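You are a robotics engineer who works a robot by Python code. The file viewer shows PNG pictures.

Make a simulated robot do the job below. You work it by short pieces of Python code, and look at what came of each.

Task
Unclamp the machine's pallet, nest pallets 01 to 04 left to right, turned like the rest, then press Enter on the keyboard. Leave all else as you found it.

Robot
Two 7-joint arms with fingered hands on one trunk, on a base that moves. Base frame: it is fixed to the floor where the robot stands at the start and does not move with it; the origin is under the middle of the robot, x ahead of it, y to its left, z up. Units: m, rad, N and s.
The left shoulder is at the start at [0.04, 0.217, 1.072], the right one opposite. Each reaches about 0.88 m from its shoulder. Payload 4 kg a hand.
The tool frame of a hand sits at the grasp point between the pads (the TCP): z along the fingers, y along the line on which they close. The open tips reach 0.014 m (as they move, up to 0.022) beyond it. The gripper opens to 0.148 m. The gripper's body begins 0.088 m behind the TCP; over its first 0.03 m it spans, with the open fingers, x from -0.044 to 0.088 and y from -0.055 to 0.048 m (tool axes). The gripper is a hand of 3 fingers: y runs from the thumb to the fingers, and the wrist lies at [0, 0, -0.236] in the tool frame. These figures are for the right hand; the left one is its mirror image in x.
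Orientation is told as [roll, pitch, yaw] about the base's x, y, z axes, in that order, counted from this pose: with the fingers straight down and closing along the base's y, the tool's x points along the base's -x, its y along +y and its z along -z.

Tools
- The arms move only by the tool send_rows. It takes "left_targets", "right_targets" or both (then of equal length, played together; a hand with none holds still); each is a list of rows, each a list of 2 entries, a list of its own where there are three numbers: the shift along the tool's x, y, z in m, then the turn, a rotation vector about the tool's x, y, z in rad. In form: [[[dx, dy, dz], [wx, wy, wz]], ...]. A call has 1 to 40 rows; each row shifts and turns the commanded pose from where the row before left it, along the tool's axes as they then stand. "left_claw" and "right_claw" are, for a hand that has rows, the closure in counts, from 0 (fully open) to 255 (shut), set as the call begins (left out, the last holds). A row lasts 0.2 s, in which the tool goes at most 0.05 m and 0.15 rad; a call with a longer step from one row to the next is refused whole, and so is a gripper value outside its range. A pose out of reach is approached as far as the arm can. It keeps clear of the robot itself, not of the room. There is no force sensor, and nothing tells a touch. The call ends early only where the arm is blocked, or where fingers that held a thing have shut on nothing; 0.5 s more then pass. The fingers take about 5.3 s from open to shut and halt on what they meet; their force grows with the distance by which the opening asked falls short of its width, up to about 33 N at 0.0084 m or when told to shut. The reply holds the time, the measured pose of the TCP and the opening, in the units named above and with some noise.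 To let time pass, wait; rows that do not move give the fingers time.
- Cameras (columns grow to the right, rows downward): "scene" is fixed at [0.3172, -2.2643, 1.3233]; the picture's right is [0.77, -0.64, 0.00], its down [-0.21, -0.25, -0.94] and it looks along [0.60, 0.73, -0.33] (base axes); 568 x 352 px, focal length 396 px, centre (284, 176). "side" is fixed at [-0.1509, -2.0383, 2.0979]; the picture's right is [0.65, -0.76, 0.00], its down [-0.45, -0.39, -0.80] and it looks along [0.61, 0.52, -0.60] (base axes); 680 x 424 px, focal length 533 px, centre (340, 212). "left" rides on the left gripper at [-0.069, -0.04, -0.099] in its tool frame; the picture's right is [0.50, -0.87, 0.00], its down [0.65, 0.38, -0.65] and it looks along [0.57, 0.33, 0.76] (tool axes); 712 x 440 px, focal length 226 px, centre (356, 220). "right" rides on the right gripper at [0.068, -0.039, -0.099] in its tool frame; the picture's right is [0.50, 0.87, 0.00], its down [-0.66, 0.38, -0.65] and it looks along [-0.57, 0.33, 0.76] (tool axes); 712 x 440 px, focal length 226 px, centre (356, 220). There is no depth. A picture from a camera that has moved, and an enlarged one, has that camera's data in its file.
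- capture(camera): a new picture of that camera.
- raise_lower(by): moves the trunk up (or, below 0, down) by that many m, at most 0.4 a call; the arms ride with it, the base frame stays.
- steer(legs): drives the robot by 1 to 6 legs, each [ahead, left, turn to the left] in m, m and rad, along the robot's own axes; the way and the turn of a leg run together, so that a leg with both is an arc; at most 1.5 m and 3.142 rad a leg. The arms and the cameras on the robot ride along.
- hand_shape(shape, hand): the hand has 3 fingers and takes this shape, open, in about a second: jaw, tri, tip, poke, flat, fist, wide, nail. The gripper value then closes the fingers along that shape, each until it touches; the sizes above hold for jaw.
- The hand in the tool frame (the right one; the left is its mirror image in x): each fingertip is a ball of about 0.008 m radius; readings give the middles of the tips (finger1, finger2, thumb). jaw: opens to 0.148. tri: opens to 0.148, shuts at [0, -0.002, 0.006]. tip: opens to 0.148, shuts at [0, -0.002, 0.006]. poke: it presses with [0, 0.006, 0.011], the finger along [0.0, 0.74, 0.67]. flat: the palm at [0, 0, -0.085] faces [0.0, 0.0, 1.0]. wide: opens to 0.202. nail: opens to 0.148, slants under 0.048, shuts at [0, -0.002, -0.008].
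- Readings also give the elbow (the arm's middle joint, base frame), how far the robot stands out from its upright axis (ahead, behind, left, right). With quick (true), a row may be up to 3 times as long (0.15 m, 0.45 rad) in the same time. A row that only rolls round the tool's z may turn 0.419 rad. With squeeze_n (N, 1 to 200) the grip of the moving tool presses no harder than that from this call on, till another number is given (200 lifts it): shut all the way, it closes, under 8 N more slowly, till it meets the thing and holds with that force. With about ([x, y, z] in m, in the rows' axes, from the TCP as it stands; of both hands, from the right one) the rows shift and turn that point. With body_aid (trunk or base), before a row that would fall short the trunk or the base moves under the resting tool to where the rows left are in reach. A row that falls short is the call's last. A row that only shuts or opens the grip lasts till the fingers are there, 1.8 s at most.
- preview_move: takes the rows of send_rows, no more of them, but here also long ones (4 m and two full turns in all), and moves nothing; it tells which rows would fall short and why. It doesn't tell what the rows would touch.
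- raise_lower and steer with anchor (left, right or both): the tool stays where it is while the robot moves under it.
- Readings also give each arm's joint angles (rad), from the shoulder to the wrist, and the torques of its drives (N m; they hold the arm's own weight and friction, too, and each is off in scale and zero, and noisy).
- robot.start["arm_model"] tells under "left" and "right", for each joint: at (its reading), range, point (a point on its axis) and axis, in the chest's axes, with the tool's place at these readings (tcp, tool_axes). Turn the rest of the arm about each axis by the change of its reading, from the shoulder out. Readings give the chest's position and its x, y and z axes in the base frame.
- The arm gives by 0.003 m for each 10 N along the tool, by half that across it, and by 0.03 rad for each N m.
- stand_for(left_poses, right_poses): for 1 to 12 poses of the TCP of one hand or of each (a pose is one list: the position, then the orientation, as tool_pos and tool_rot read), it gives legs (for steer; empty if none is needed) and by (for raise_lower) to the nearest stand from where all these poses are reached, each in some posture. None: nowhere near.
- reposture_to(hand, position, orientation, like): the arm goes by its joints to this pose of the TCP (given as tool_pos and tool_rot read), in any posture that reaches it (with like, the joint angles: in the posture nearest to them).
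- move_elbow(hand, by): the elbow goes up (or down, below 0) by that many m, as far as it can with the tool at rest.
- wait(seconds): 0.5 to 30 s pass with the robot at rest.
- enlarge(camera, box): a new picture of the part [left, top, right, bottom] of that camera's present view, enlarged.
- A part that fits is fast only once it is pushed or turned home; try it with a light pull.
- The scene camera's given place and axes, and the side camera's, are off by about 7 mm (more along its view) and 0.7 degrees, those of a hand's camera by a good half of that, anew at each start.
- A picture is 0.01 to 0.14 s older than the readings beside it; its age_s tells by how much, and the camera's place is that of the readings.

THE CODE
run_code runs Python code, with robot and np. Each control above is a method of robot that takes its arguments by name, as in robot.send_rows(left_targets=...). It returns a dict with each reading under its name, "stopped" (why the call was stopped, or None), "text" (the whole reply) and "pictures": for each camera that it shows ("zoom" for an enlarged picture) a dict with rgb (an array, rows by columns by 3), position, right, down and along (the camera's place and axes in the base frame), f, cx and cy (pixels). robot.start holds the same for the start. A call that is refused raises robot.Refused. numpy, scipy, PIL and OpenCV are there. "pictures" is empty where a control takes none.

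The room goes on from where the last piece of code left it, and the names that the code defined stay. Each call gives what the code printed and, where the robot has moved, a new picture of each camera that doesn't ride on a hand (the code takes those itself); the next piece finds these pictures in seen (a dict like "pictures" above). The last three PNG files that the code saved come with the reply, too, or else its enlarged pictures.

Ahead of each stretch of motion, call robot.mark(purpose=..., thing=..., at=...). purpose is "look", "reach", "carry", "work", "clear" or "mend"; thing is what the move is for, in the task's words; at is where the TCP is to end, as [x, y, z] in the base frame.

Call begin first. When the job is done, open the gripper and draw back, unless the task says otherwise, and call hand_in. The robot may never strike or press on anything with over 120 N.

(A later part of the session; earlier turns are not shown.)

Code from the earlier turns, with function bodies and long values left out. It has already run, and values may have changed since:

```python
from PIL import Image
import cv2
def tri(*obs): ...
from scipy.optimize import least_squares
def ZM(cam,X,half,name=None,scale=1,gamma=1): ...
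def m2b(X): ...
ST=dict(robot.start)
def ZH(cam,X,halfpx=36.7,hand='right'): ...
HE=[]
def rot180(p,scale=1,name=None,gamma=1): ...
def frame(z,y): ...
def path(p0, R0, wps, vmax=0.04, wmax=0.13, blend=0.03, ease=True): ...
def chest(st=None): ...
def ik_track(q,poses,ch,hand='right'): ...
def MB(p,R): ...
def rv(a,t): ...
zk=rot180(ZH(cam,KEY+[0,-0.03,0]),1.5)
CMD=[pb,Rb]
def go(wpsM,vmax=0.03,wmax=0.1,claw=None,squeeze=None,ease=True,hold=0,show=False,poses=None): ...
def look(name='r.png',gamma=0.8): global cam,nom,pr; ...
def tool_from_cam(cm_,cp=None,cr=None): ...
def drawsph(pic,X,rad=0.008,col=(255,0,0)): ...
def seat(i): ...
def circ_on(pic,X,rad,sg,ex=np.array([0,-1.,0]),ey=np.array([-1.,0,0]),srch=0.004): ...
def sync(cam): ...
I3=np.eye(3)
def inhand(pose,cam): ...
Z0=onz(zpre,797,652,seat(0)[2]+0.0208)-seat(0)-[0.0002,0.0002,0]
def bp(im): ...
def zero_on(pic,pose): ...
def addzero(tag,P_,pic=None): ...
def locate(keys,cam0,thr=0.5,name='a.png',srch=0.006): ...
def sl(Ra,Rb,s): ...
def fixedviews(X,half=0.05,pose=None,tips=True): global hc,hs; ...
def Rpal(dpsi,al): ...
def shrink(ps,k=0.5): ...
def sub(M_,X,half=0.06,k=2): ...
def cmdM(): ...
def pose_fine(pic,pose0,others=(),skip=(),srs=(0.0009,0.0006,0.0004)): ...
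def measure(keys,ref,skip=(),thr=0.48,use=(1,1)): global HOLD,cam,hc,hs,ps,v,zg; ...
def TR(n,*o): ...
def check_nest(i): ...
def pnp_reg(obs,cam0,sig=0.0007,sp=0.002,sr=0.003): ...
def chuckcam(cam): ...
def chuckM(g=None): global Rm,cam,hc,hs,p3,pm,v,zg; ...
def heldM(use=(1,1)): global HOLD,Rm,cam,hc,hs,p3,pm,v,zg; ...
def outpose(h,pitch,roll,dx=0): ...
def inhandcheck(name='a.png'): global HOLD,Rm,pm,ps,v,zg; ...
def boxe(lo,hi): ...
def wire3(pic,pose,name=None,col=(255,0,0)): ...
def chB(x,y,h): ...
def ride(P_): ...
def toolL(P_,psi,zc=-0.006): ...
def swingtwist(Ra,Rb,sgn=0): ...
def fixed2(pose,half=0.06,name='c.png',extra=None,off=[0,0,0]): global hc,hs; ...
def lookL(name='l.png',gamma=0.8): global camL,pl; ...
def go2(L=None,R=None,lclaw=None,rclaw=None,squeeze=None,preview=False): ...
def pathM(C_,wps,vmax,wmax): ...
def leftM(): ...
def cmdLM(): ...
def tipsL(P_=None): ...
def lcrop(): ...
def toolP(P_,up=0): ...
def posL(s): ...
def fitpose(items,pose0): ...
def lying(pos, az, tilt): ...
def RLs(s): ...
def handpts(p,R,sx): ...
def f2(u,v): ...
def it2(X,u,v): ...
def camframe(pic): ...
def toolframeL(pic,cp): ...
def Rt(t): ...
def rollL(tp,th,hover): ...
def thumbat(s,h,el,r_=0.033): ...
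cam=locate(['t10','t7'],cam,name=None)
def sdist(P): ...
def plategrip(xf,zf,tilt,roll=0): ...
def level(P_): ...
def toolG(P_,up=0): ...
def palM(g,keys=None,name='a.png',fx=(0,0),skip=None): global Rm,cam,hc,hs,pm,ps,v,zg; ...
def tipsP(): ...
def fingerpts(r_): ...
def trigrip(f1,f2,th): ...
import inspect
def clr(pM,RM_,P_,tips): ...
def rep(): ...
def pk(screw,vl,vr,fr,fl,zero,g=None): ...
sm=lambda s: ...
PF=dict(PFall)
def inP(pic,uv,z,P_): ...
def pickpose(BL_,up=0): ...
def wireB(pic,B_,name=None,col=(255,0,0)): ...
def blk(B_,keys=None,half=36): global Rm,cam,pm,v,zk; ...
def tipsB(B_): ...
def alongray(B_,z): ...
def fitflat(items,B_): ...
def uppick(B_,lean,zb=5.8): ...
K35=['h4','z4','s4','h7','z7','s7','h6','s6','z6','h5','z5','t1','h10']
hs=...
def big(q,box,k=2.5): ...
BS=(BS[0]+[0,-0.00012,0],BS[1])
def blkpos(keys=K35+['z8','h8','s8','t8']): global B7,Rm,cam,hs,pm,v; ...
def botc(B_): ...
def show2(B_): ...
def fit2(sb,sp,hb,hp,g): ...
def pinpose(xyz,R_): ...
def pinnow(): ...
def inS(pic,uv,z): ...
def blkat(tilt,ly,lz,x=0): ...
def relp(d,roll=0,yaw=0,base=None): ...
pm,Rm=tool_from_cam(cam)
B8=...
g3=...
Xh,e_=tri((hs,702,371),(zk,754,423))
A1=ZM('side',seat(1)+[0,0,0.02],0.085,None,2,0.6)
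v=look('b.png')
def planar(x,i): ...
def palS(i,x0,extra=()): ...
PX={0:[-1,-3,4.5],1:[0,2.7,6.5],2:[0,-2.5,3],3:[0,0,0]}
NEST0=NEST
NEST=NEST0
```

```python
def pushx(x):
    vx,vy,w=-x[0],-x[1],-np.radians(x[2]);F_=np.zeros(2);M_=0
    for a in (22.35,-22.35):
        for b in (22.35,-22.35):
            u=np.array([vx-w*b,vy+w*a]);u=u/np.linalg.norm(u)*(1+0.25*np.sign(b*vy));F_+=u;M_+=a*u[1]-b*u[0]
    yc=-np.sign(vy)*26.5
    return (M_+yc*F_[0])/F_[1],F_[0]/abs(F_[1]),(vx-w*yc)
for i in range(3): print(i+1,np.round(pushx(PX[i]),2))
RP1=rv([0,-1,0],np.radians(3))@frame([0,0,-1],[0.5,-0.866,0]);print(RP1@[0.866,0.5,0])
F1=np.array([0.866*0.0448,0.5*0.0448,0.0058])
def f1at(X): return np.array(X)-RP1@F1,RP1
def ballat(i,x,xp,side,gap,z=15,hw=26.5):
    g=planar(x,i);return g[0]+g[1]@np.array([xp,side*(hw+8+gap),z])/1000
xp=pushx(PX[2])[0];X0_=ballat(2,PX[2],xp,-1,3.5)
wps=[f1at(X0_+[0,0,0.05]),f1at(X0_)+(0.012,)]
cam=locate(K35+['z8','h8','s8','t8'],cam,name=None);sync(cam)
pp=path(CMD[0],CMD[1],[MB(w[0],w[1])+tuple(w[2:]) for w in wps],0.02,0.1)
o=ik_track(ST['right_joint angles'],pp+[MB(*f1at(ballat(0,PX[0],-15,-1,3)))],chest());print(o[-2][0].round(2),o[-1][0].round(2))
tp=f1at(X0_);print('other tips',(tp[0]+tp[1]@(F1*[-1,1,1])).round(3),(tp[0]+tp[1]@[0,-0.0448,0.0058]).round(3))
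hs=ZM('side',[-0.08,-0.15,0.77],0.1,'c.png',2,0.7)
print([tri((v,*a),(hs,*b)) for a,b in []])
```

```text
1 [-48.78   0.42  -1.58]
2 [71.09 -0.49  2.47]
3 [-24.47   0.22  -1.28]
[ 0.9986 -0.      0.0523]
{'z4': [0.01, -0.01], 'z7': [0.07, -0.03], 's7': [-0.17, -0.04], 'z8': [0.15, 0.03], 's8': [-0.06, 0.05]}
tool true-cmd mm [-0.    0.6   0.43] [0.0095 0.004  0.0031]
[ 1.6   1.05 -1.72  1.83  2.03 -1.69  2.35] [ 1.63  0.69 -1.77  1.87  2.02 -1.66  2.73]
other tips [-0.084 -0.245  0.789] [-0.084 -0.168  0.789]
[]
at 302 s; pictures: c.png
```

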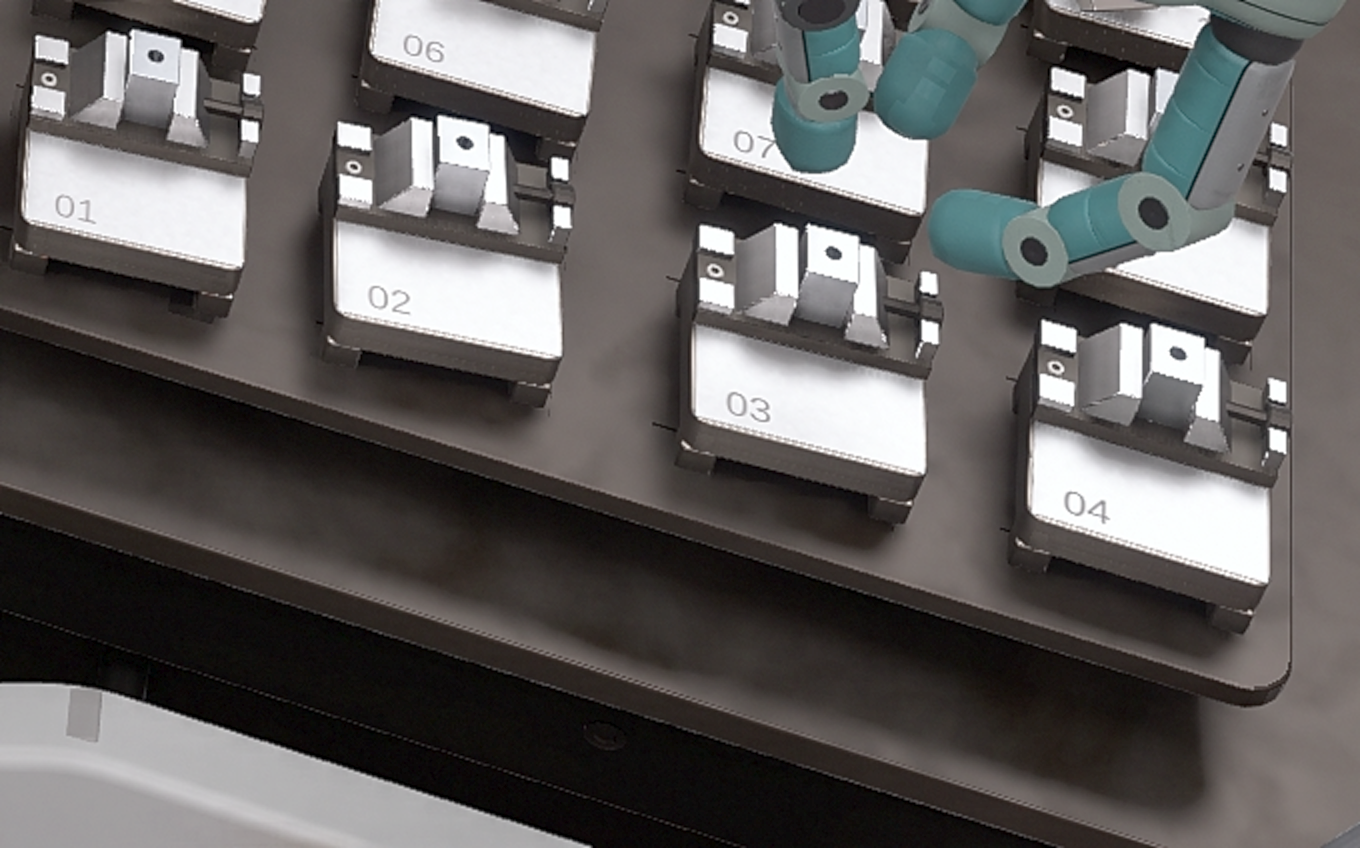

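```python
Xp,e_=tri((v,698,518),(hs,83,712));print('panel top',Xp,e_)
def trayS(idx,keys=None,name='a.png'):
    global v,cam,pm,Rm
    v=look('b.png');cam=locate(keys or ['z4','s4','h4','z5','s5','h5','z6','s6','h6','z7','h7','z8','s8','h8','t1','t8'],cam,name=None);pm,Rm=tool_from_cam(cam)
    tip=pm+Rm@np.array(ST['right_fingertips'][0]);o=[]
    for i in idx:
        g=planar(PX[i],i);zz_=rot180(ZH(cam,g[0]+[0,0,0.02],110),2,None,0.7)
        PX[i],q=palS(i,PX[i],(zz_,));g=planar(PX[i],i);print('  tip in pallet',((tip-g[0])@g[1]*1000).round(1))
        w1_=wire3(zz_,g);drawsph(w1_,tip,0.008,(255,255,0));w2_=wire3(q,g);drawsph(w2_,tip,0.008,(255,255,0))
        o.append(np.hstack([cv2.resize(w1_['rgb'],(776,480),interpolation=cv2.INTER_AREA),cv2.resize(w2_['rgb'],(770,480),interpolation=cv2.INTER_AREA)]))
    Image.fromarray(np.vstack(o)).save(name)
if Xp[2]<0.77:
    X0_=ballat(2,PX[2],-19,-1,3.2)
    robot.mark(purpose='mend',thing='pallet 03',at=m2b(f1at(X0_)[0]).tolist())
    go([f1at(X0_+[-0.005,0,0.045]),f1at(X0_+[0,0,0.017])+(0.012,)],vmax=0.02,wmax=0.1,claw=128,squeeze=200)
    trayS([2])
```

```text
panel top [-0.1112 -0.0225  0.7359] [0.0004 0.0004]
rows 9 t 304.1 stopped None err mm [-0.1 -3.1 -0.1] rot [-0.01   -0.     -0.0019] q [1.649, 1.058, -1.735, 1.829, 2.066, -1.724, 2.351] gap 0.0732 tips [[0.0383, 0.0229, 0.0061], [-0.0385, 0.0227, 0.0063], [-0.0001, -0.0452, 0.0055]] tq [13.26, -1.19, 6.5, -0.16, -0.02, 0.14, -0.02]
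nom-cmd mm [-1.1 -1.8 -1. ] [-0.0083  0.0004 -0.0024]
{'z8': [-0.0, -0.01], 't8': [0.01, 0.0]}
tool true-cmd mm [-0.17 -1.26 -0.65] [-0.0086  0.0002 -0.0018]
pallet 3 [-0.12 -2.35  3.2 ] ['s', 'z', 'z'] 0.05
  tip in pallet [-19.5 -39.7  31. ]
at 304 s; pictures: scene, side, b.png, a.png
```

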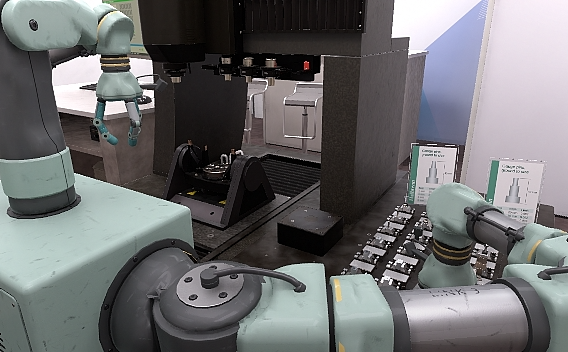

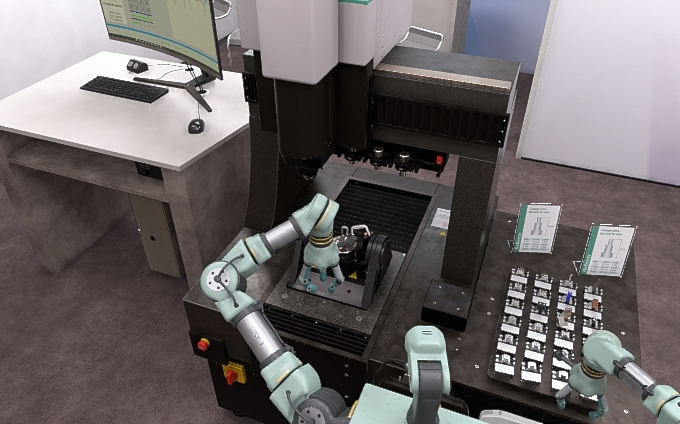

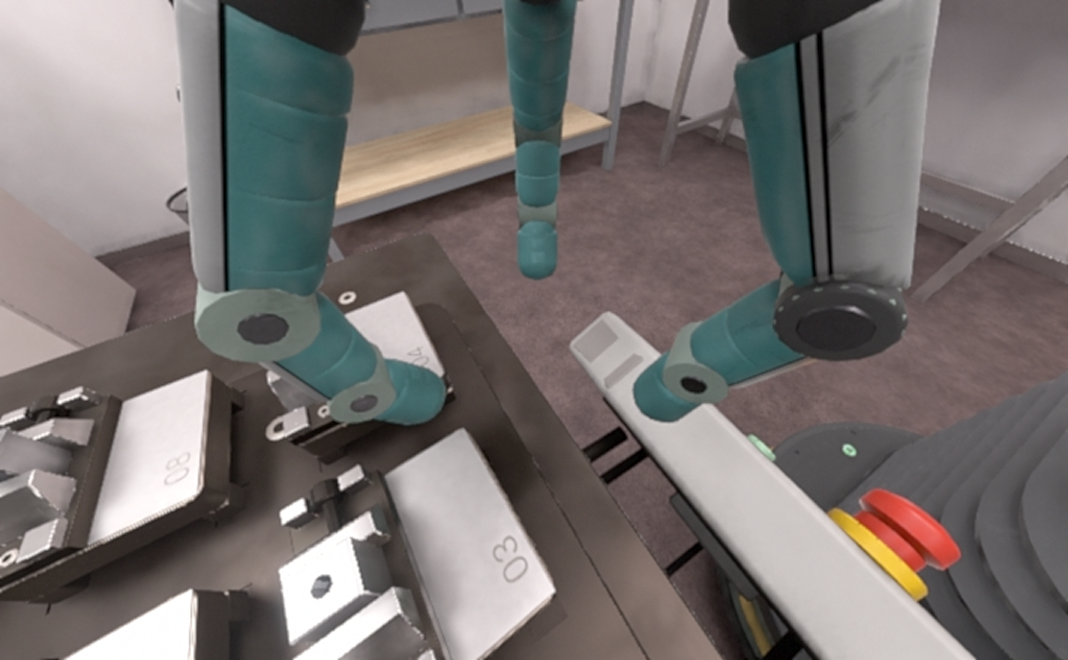

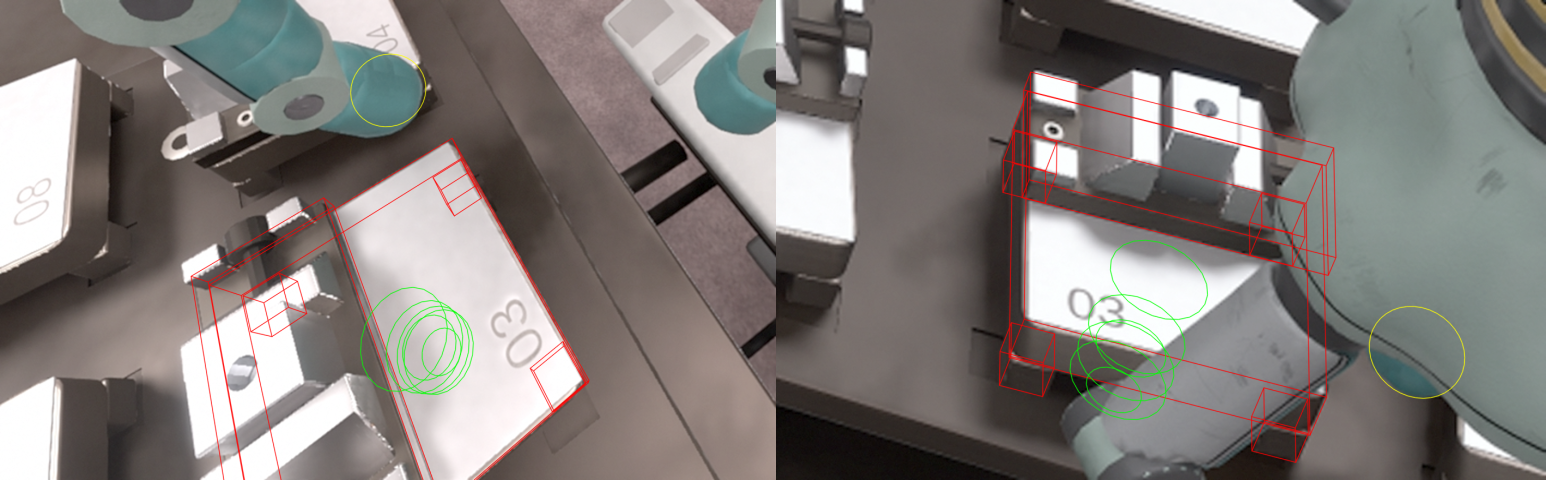

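```python
sync(cam)
X1=ballat(2,[0,0,0],-19,-1,0.0)
go([f1at(X0_+[0,-0.0005,0.001])+(0.008,),f1at(X1)+(0.002,)])
PX[2]=np.array([0,-0.7,1.0])
trayS([2])
```

```text
rows 8 t 306.0 stopped None err mm [ 0.4 -2.2  0.6] rot [ 0.0044 -0.001  -0.0044] q [1.609, 1.051, -1.733, 1.841, 2.023, -1.676, 2.356] gap 0.0733 tips [[0.0383, 0.023, 0.0051], [-0.0385, 0.0227, 0.0063], [-0.0001, -0.0452, 0.0055]] tq [13.36, -1.35, 6.36, 0.52, 0.22, 0.27, -0.11]
nom-cmd mm [-0.4 -1.1  0.3] [ 0.0061 -0.0009 -0.0028]
{'z4': [-0.03, -0.05], 'z8': [0.02, 0.04]}
tool true-cmd mm [-0.22  0.92  0.26] [ 0.0065 -0.0021 -0.0038]
pallet 3 [-0.29 -0.52  1.23] ['s', 'z', 'z'] 0.09
  tip in pallet [-19.8 -33.6  16. ]
at 306 s; pictures: scene, side, b.png, a.png
```

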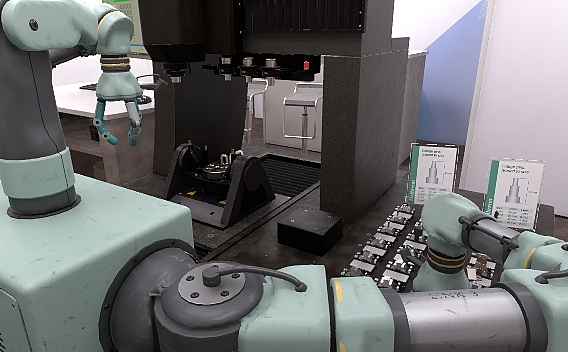

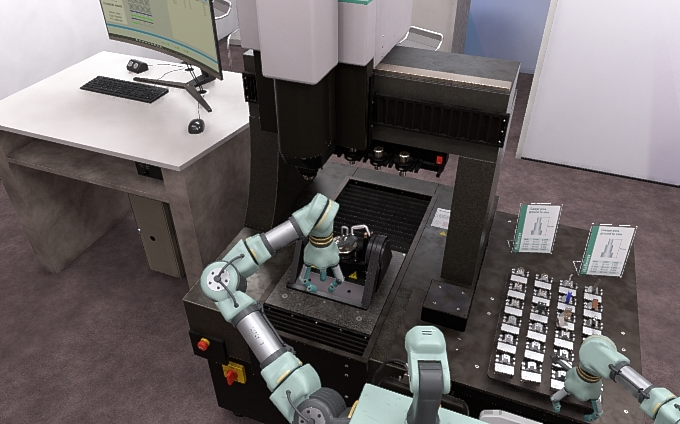

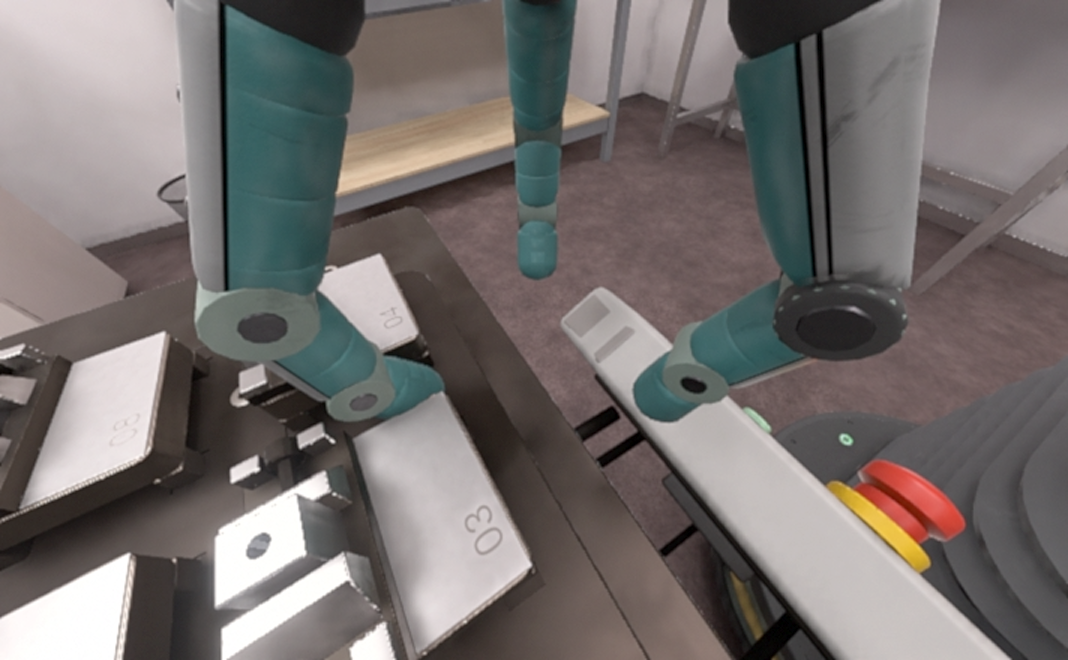

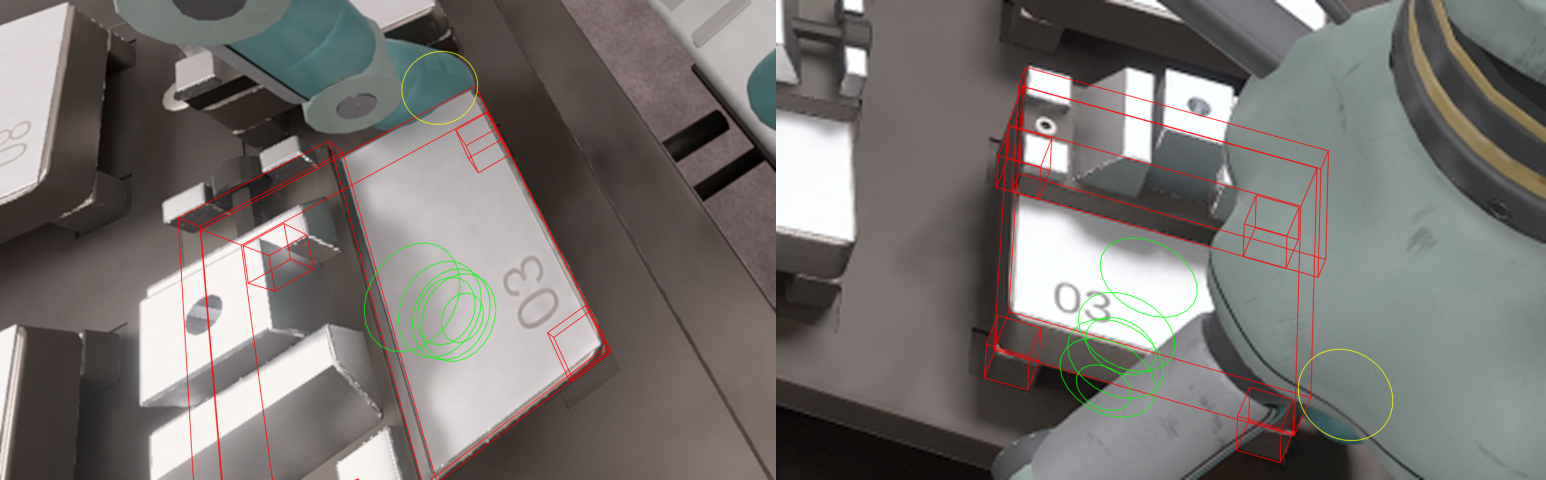

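```python
go([f1at(X1+[0.0002,0.001,0])+(0.001,)])
PX[2]=np.array([0,0,0.4]);trayS([2],name='c.png')
if abs(PX[2][1])<0.5 and abs(PX[2][2])<1.0:
    X2=ballat(1,PX[1],-20.5,-1,3.5)
    robot.mark(purpose='mend',thing='pallet 02',at=m2b(f1at(X2)[0]).tolist())
    go([f1at(X1+[-0.002,-0.004,0.001])+(0.003,),f1at(X1+[-0.024,-0.003,0.016])+(0.012,),f1at(X2+[-0.023,-0.004,0.016])+(0.025,),f1at(X2+[0,-0.001,0])+(0.01,),f1at(ballat(1,PX[1],-20.5,-1,-1.5))+(0.002,)])
    PX[1][2]=5;trayS([1])
```

```text
rows 4 t 307.0 stopped None err mm [-0.5 -1.  -0.2] rot [ 0.0044 -0.001  -0.0044] q [1.609, 1.049, -1.733, 1.845, 2.021, -1.676, 2.361] gap 0.0732 tips [[0.0384, 0.0224, 0.0059], [-0.0385, 0.0227, 0.0063], [-0.0001, -0.0452, 0.0055]] tq [13.65, -1.11, 6.16, 0.27, 0.21, 0.18, -0.02]
nom-cmd mm [-1.1 -0.1  0. ] [ 0.0054  0.     -0.0041]
{'z4': [-0.02, -0.04], 'z8': [0.02, 0.03]}
tool true-cmd mm [-0.52  1.53  0.03] [ 0.0057 -0.0011 -0.0048]
pallet 3 [-0.02  1.67 -0.52] ['s', 'z', 'z'] 0.15
  tip in pallet [-19.3 -34.2  15. ]
at 307 s; pictures: scene, side, b.png, c.png
```

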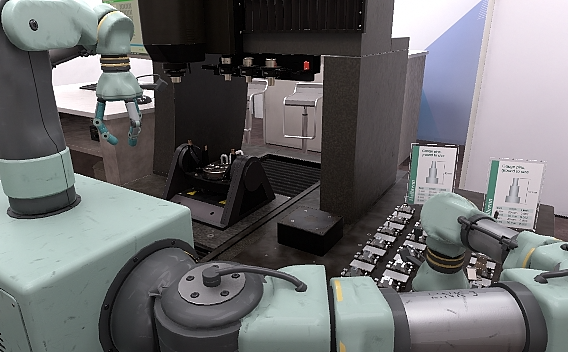

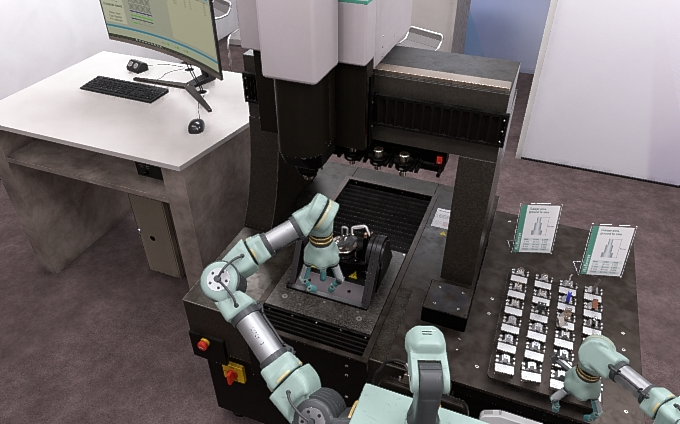

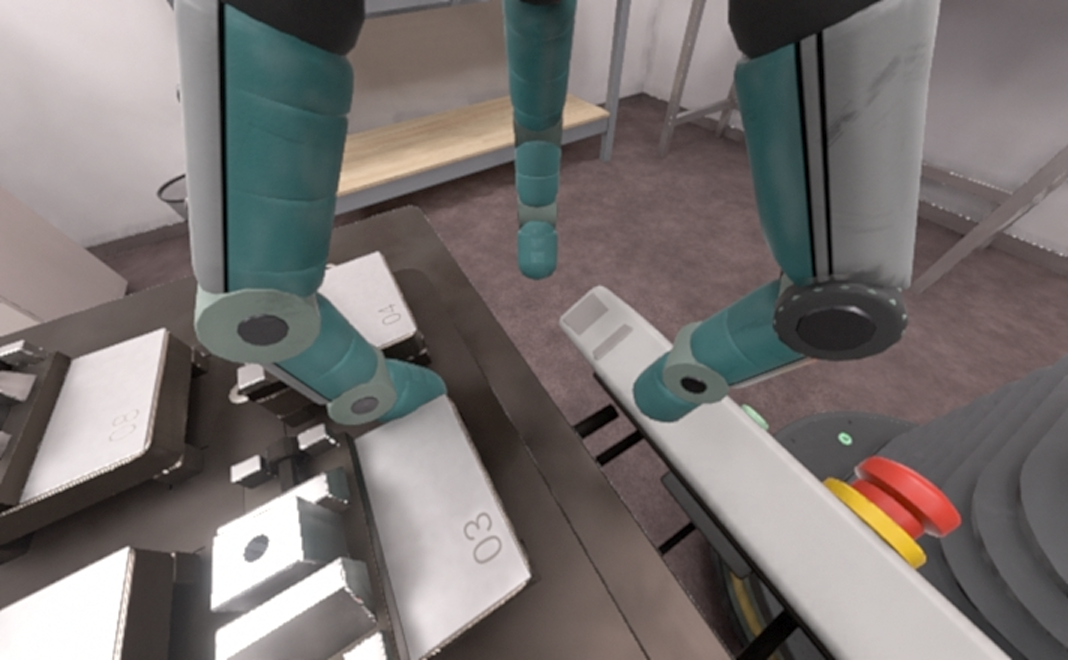

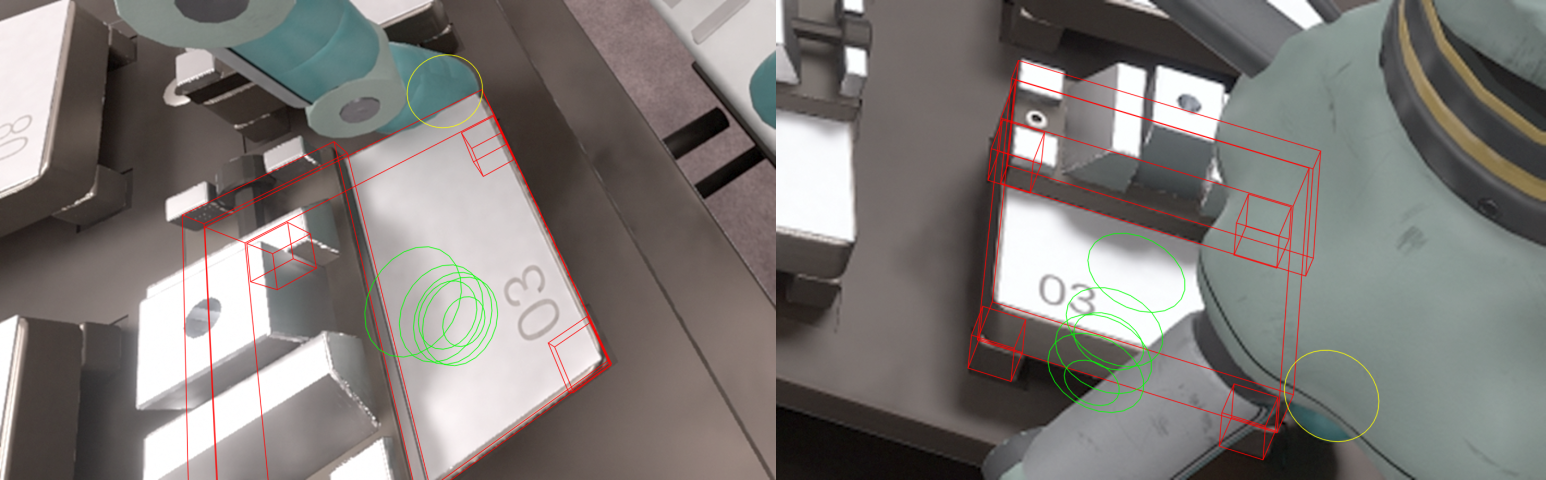

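```python
X2=ballat(1,PX[1],-20.5,-1,4.0)
robot.mark(purpose='mend',thing='pallet 02',at=m2b(f1at(X2)[0]).tolist())
go([f1at(X1+[-0.002,-0.003,0.002])+(0.003,),f1at(X1+[-0.012,-0.002,0.022])+(0.012,),f1at(X2+[-0.012,-0.004,0.022])+(0.025,),f1at(X2+[0,-0.001,0])+(0.01,),f1at(ballat(1,PX[1],-20.5,-1,0.3))+(0.002,)])
trayS([1]);PX[2],_=palS(2,PX[2])
```

```text
rows 14 t 310.0 stopped None err mm [-1.5 -0.4  0.4] rot [ 0.0044 -0.001  -0.0044] q [1.625, 0.888, -1.758, 1.901, 2.011, -1.663, 2.573] gap 0.0734 tips [[0.0396, 0.023, 0.0057], [-0.0385, 0.0227, 0.0063], [-0.0001, -0.0452, 0.0055]] tq [15.52, -1.1, 5.92, 0.22, 0.02, 0.1, 0.06]
nom-cmd mm [-0.9  1.1  0.5] [ 0.005   0.0003 -0.0031]
{'z4': [-0.04, -0.05], 'z7': [-0.06, 0.02], 'z8': [0.1, 0.03]}
tool true-cmd mm [-1.05  1.15  0.36] [ 0.0036 -0.0018 -0.0017]
pallet 2 [0.52 2.63 6.51] ['s', 'z', 'z'] 0.18
  tip in pallet [-20.3 -33.9  15.6]
pallet 3 [-0.02  1.67 -0.52] [] None
at 310 s; pictures: scene, side, b.png, a.png
```

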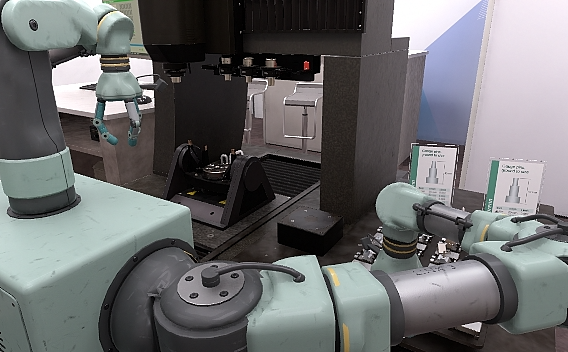

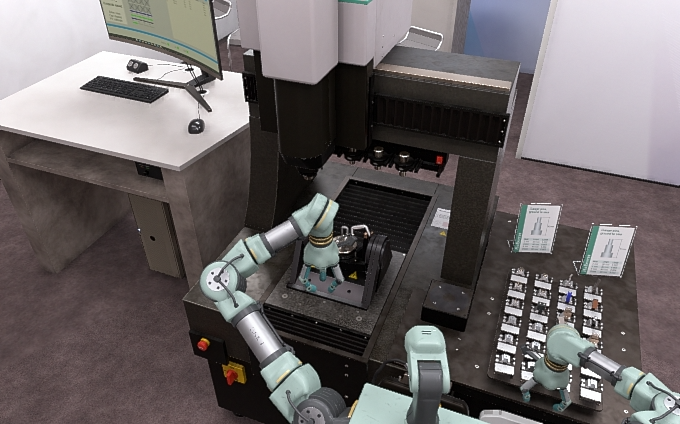

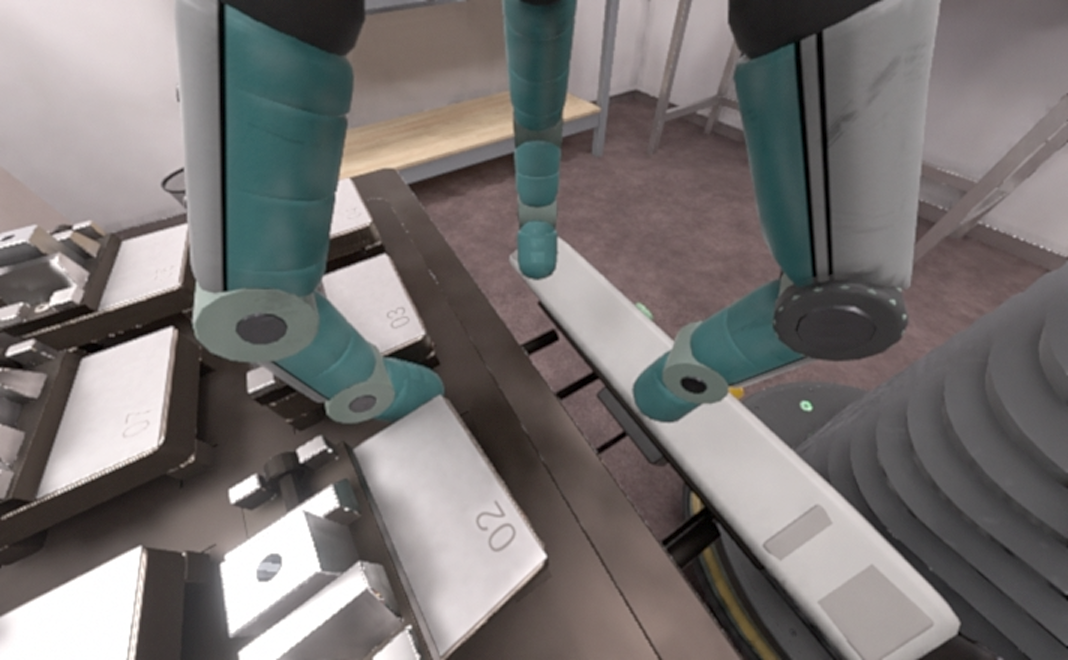

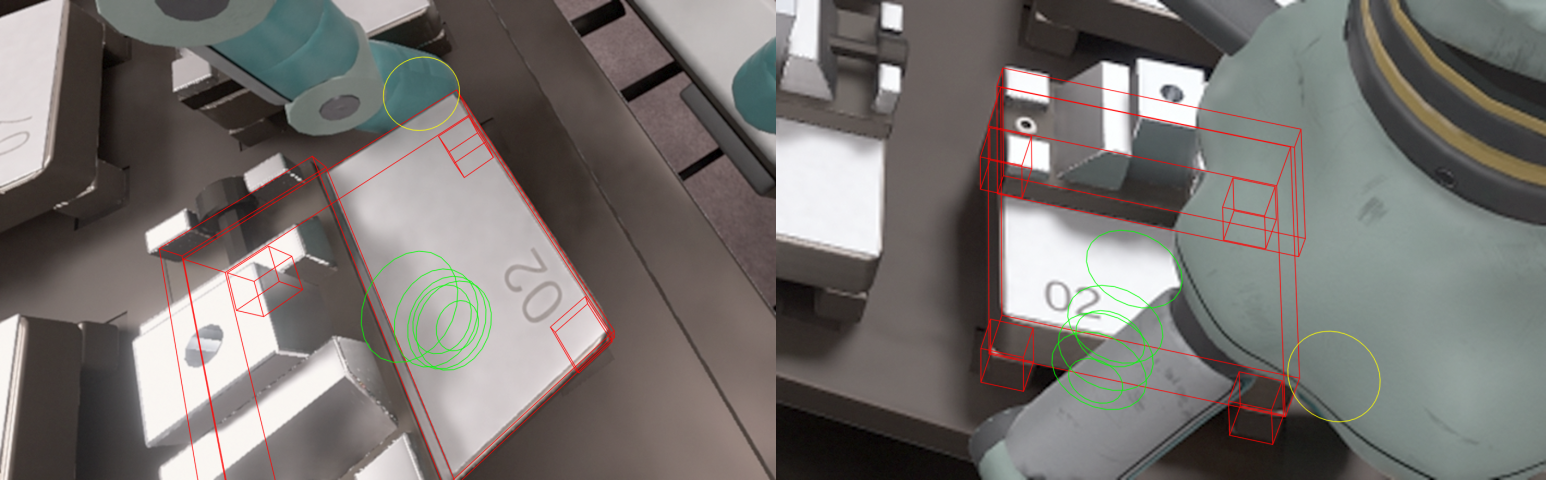

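```python
X3=ballat(1,[0.6,2.63,6.64],-20.5,-1,0.3)
p_,R_=cmdM()
go([(p_+[-0.0007,0.0017,0],R_,0.001)])
PX[1][2]=4;trayS([1])
```

```text
rows 4 t 311.0 stopped None err mm [-0.6 -2.6  0.9] rot [ 0.0027 -0.002  -0.0045] q [1.628, 0.885, -1.758, 1.902, 2.012, -1.665, 2.578] gap 0.0734 tips [[0.0396, 0.023, 0.0057], [-0.0385, 0.0227, 0.0063], [-0.0001, -0.0452, 0.0055]] tq [15.51, -1.24, 6.16, 0.24, 0.15, 0.18, -0.02]
nom-cmd mm [-0.2  0.3  1. ] [ 0.0048 -0.0021 -0.0048]
{'z4': [-0.01, -0.02], 'z7': [-0.05, -0.01], 'z8': [0.06, 0.02]}
tool true-cmd mm [-0.38  1.16  1.01] [ 0.0034 -0.0027 -0.0033]
pallet 2 [0.52 2.64 6.46] ['s', 'z', 'z'] 0.19
  tip in pallet [-20.1 -32.3  16.3]
at 311 s; pictures: scene, side, b.png, a.png
```

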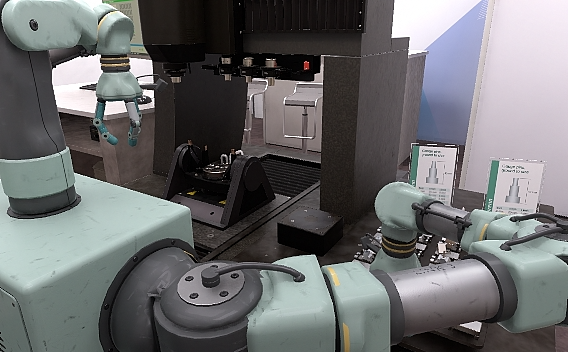

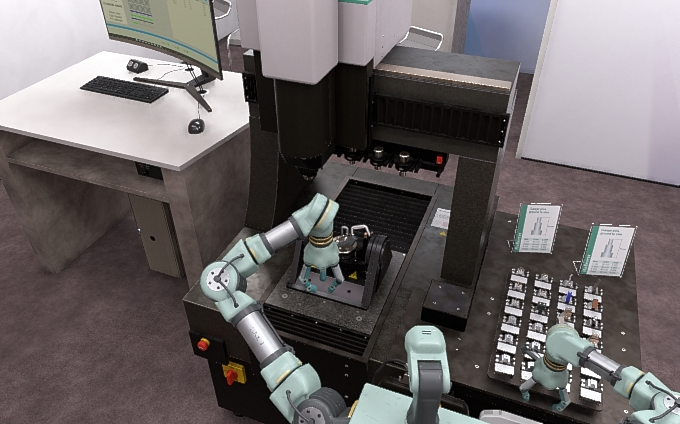

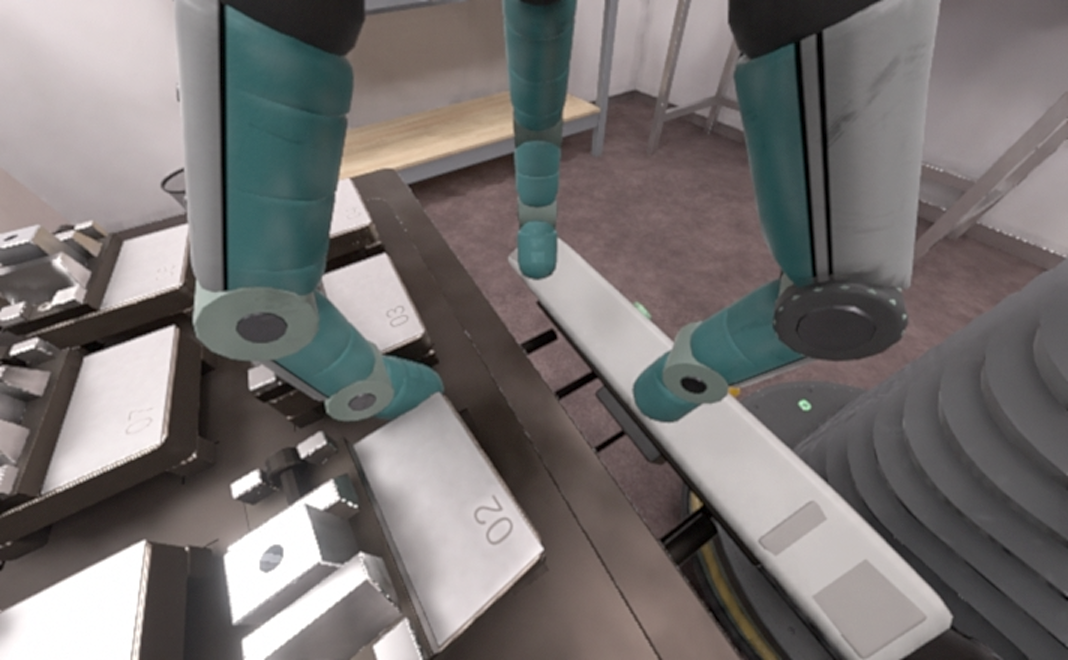

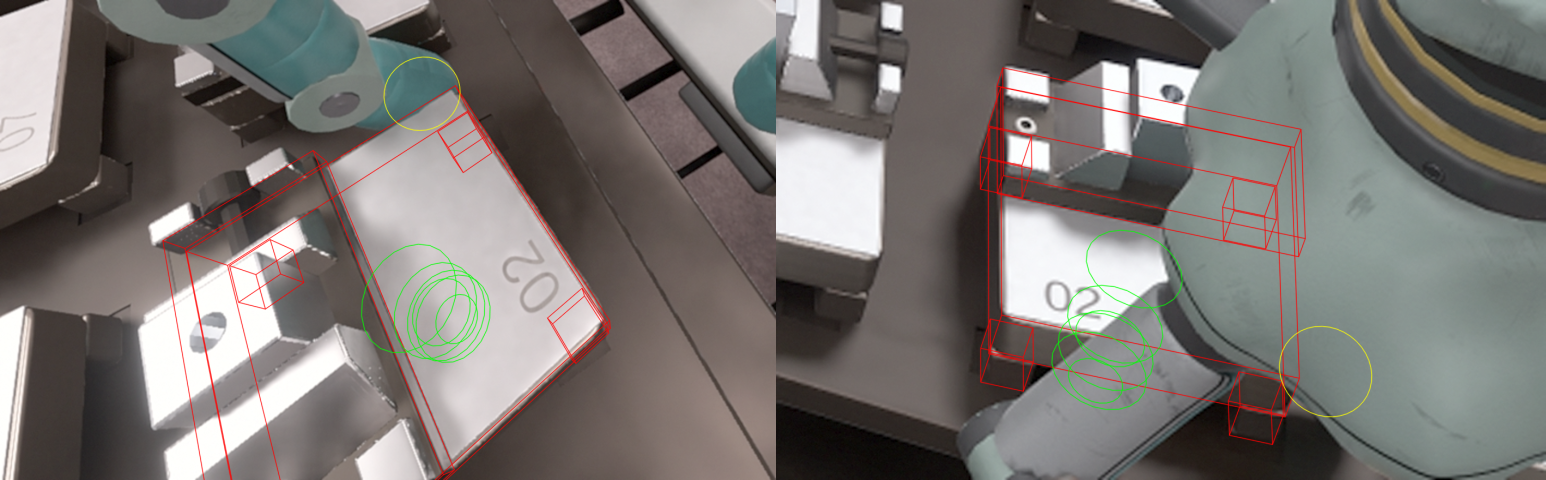

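```python
p_,R_=cmdM()
go([(p_+[-0.0005,0.001,0],R_,0.0005)])
PX[1][2]=4.5;trayS([1])
```

```text
rows 5 t 312.2 stopped None err mm [-1.5 -3.1 -0.8] rot [ 0.0027 -0.002  -0.0055] q [1.625, 0.885, -1.759, 1.908, 2.007, -1.662, 2.585] gap 0.0735 tips [[0.0396, 0.023, 0.0057], [-0.0385, 0.0227, 0.0063], [-0.0001, -0.0452, 0.0055]] tq [14.97, -1.11, 6.04, 0.52, 0.52, 0.37, -0.15]
nom-cmd mm [-2.  -0.7 -1. ] [ 0.0046 -0.0047 -0.0045]
{'z4': [0.0, -0.01], 'z7': [-0.01, -0.03], 'z8': [0.01, 0.03]}
tool true-cmd mm [-1.16  0.85 -0.19] [ 0.004  -0.0051 -0.0041]
pallet 2 [0.25 2.65 5.27] ['s', 'z', 'z'] 0.27
  tip in pallet [-20.4 -32.   15.2]
at 312 s; pictures: scene, side, b.png, a.png
```

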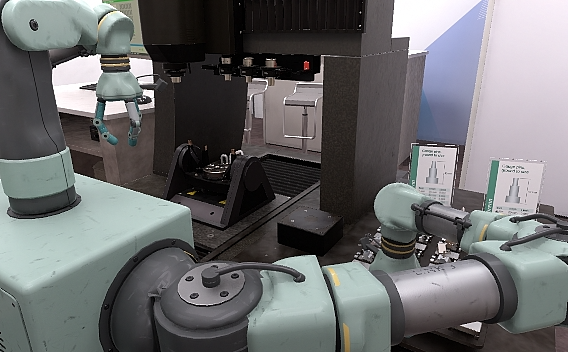

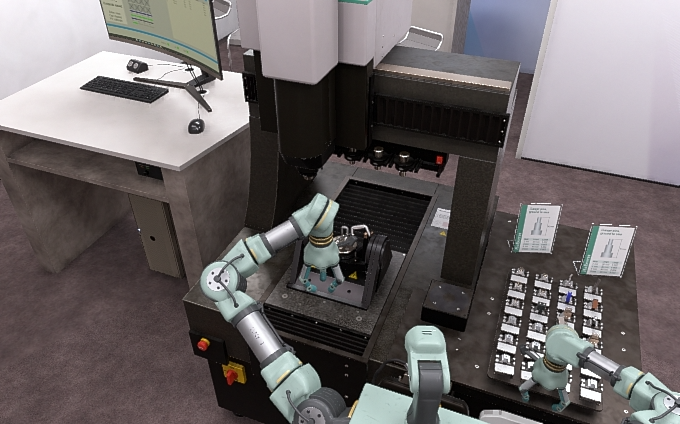

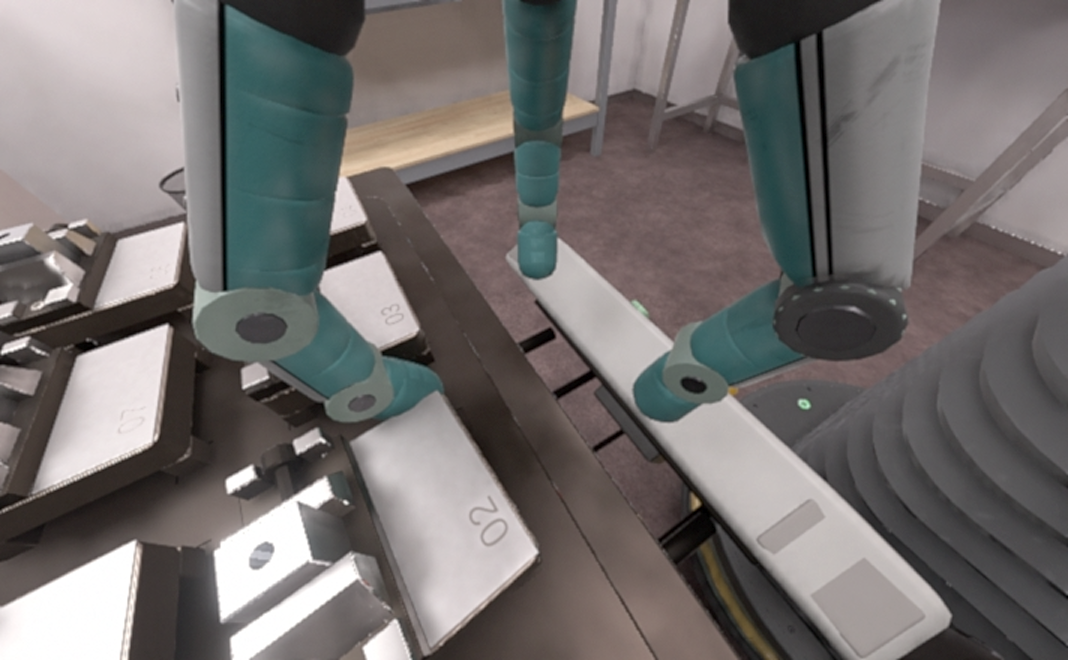

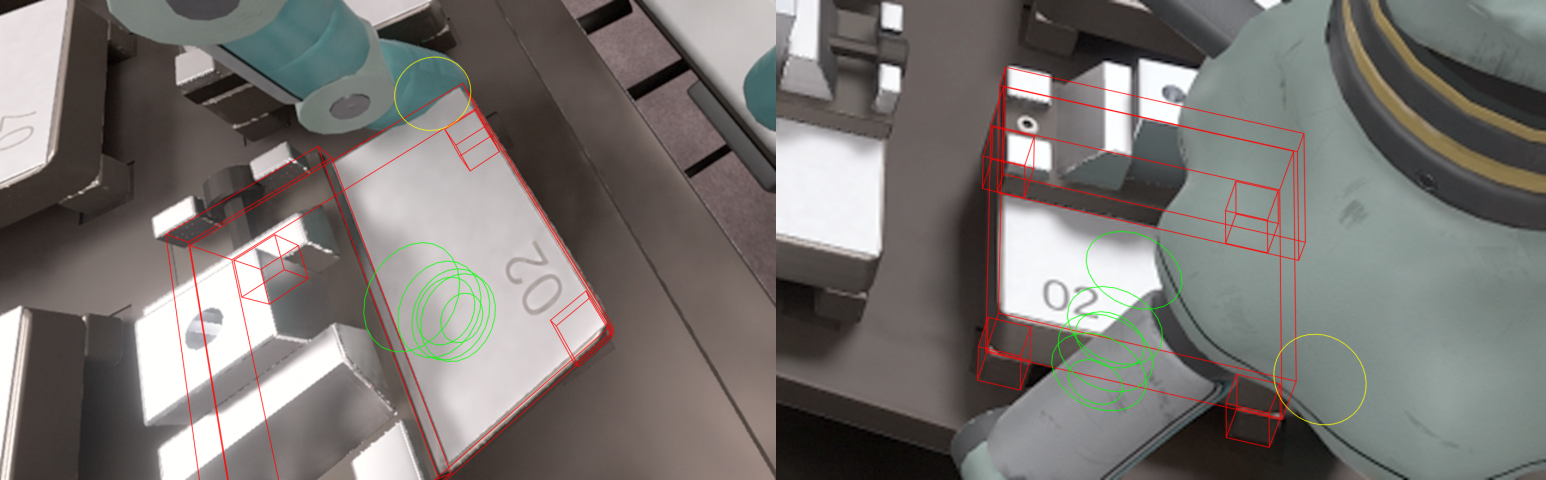

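```python
p_,R_=cmdM()
go([(p_+[-0.0005,0.0009,0],R_,0.0005)])
PX[1],_=palS(1,[0.2,2.6,3])
if PX[1][2]<4.0:
    X4=ballat(2,PX[2],-7,1,0)+[0.001,-0.001,0]
    robot.mark(purpose='mend',thing='pallet 03',at=m2b(f1at(X4)[0]).tolist())
    p_,R_=cmdM()
    go([(p_+[0.001,-0.006,0],R_,0.003),f1at(X4+[0,0.0025,0])+(0.006,),f1at(X4)+(0.001,)])
    trayS([2]);PX[1],_=palS(1,PX[1])
```

```text
rows 5 t 313.4 stopped None err mm [-1.1 -2.5 -0.8] rot [ 0.0061  0.     -0.0053] q [1.627, 0.885, -1.759, 1.909, 2.009, -1.663, 2.588] gap 0.0731 tips [[0.0384, 0.0223, 0.0053], [-0.0385, 0.0227, 0.0063], [-0.0001, -0.0452, 0.0055]] tq [15.46, -2.32, 6.45, 0.4, 0.43, 0.44, -0.09]
pallet 2 [0.12 2.59 2.77] ['s', 'z'] 0.14
rows 9 t 315.3 stopped None err mm [0.  0.7 0.9] rot [ 0.0049 -0.0018 -0.0024] q [1.62, 0.888, -1.751, 1.85, 2.019, -1.665, 2.522] gap 0.0735 tips [[0.0396, 0.0213, 0.0053], [-0.0385, 0.0227, 0.0063], [-0.0001, -0.0452, 0.0055]] tq [15.4, -0.43, 6.02, 0.22, 0.02, 0.1, 0.01]
nom-cmd mm [0.3 0.2 0.1] [ 0.0036 -0.0015 -0.0014]
{'z4': [-0.02, -0.01], 'z7': [-0.0, 0.01], 'h8': [0.01, -0.0]}
tool true-cmd mm [-0.33  2.53  0.32] [ 0.0039 -0.0019 -0.0014]
pallet 3 [-0.05  1.54 -0.47] ['z'] 0.0
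  tip in pallet [-6.2 37.5 15.9]
pallet 2 [0.11 2.59 2.71] ['s', 'z'] 0.13
at 315 s; pictures: scene, side, b.png, a.png
```

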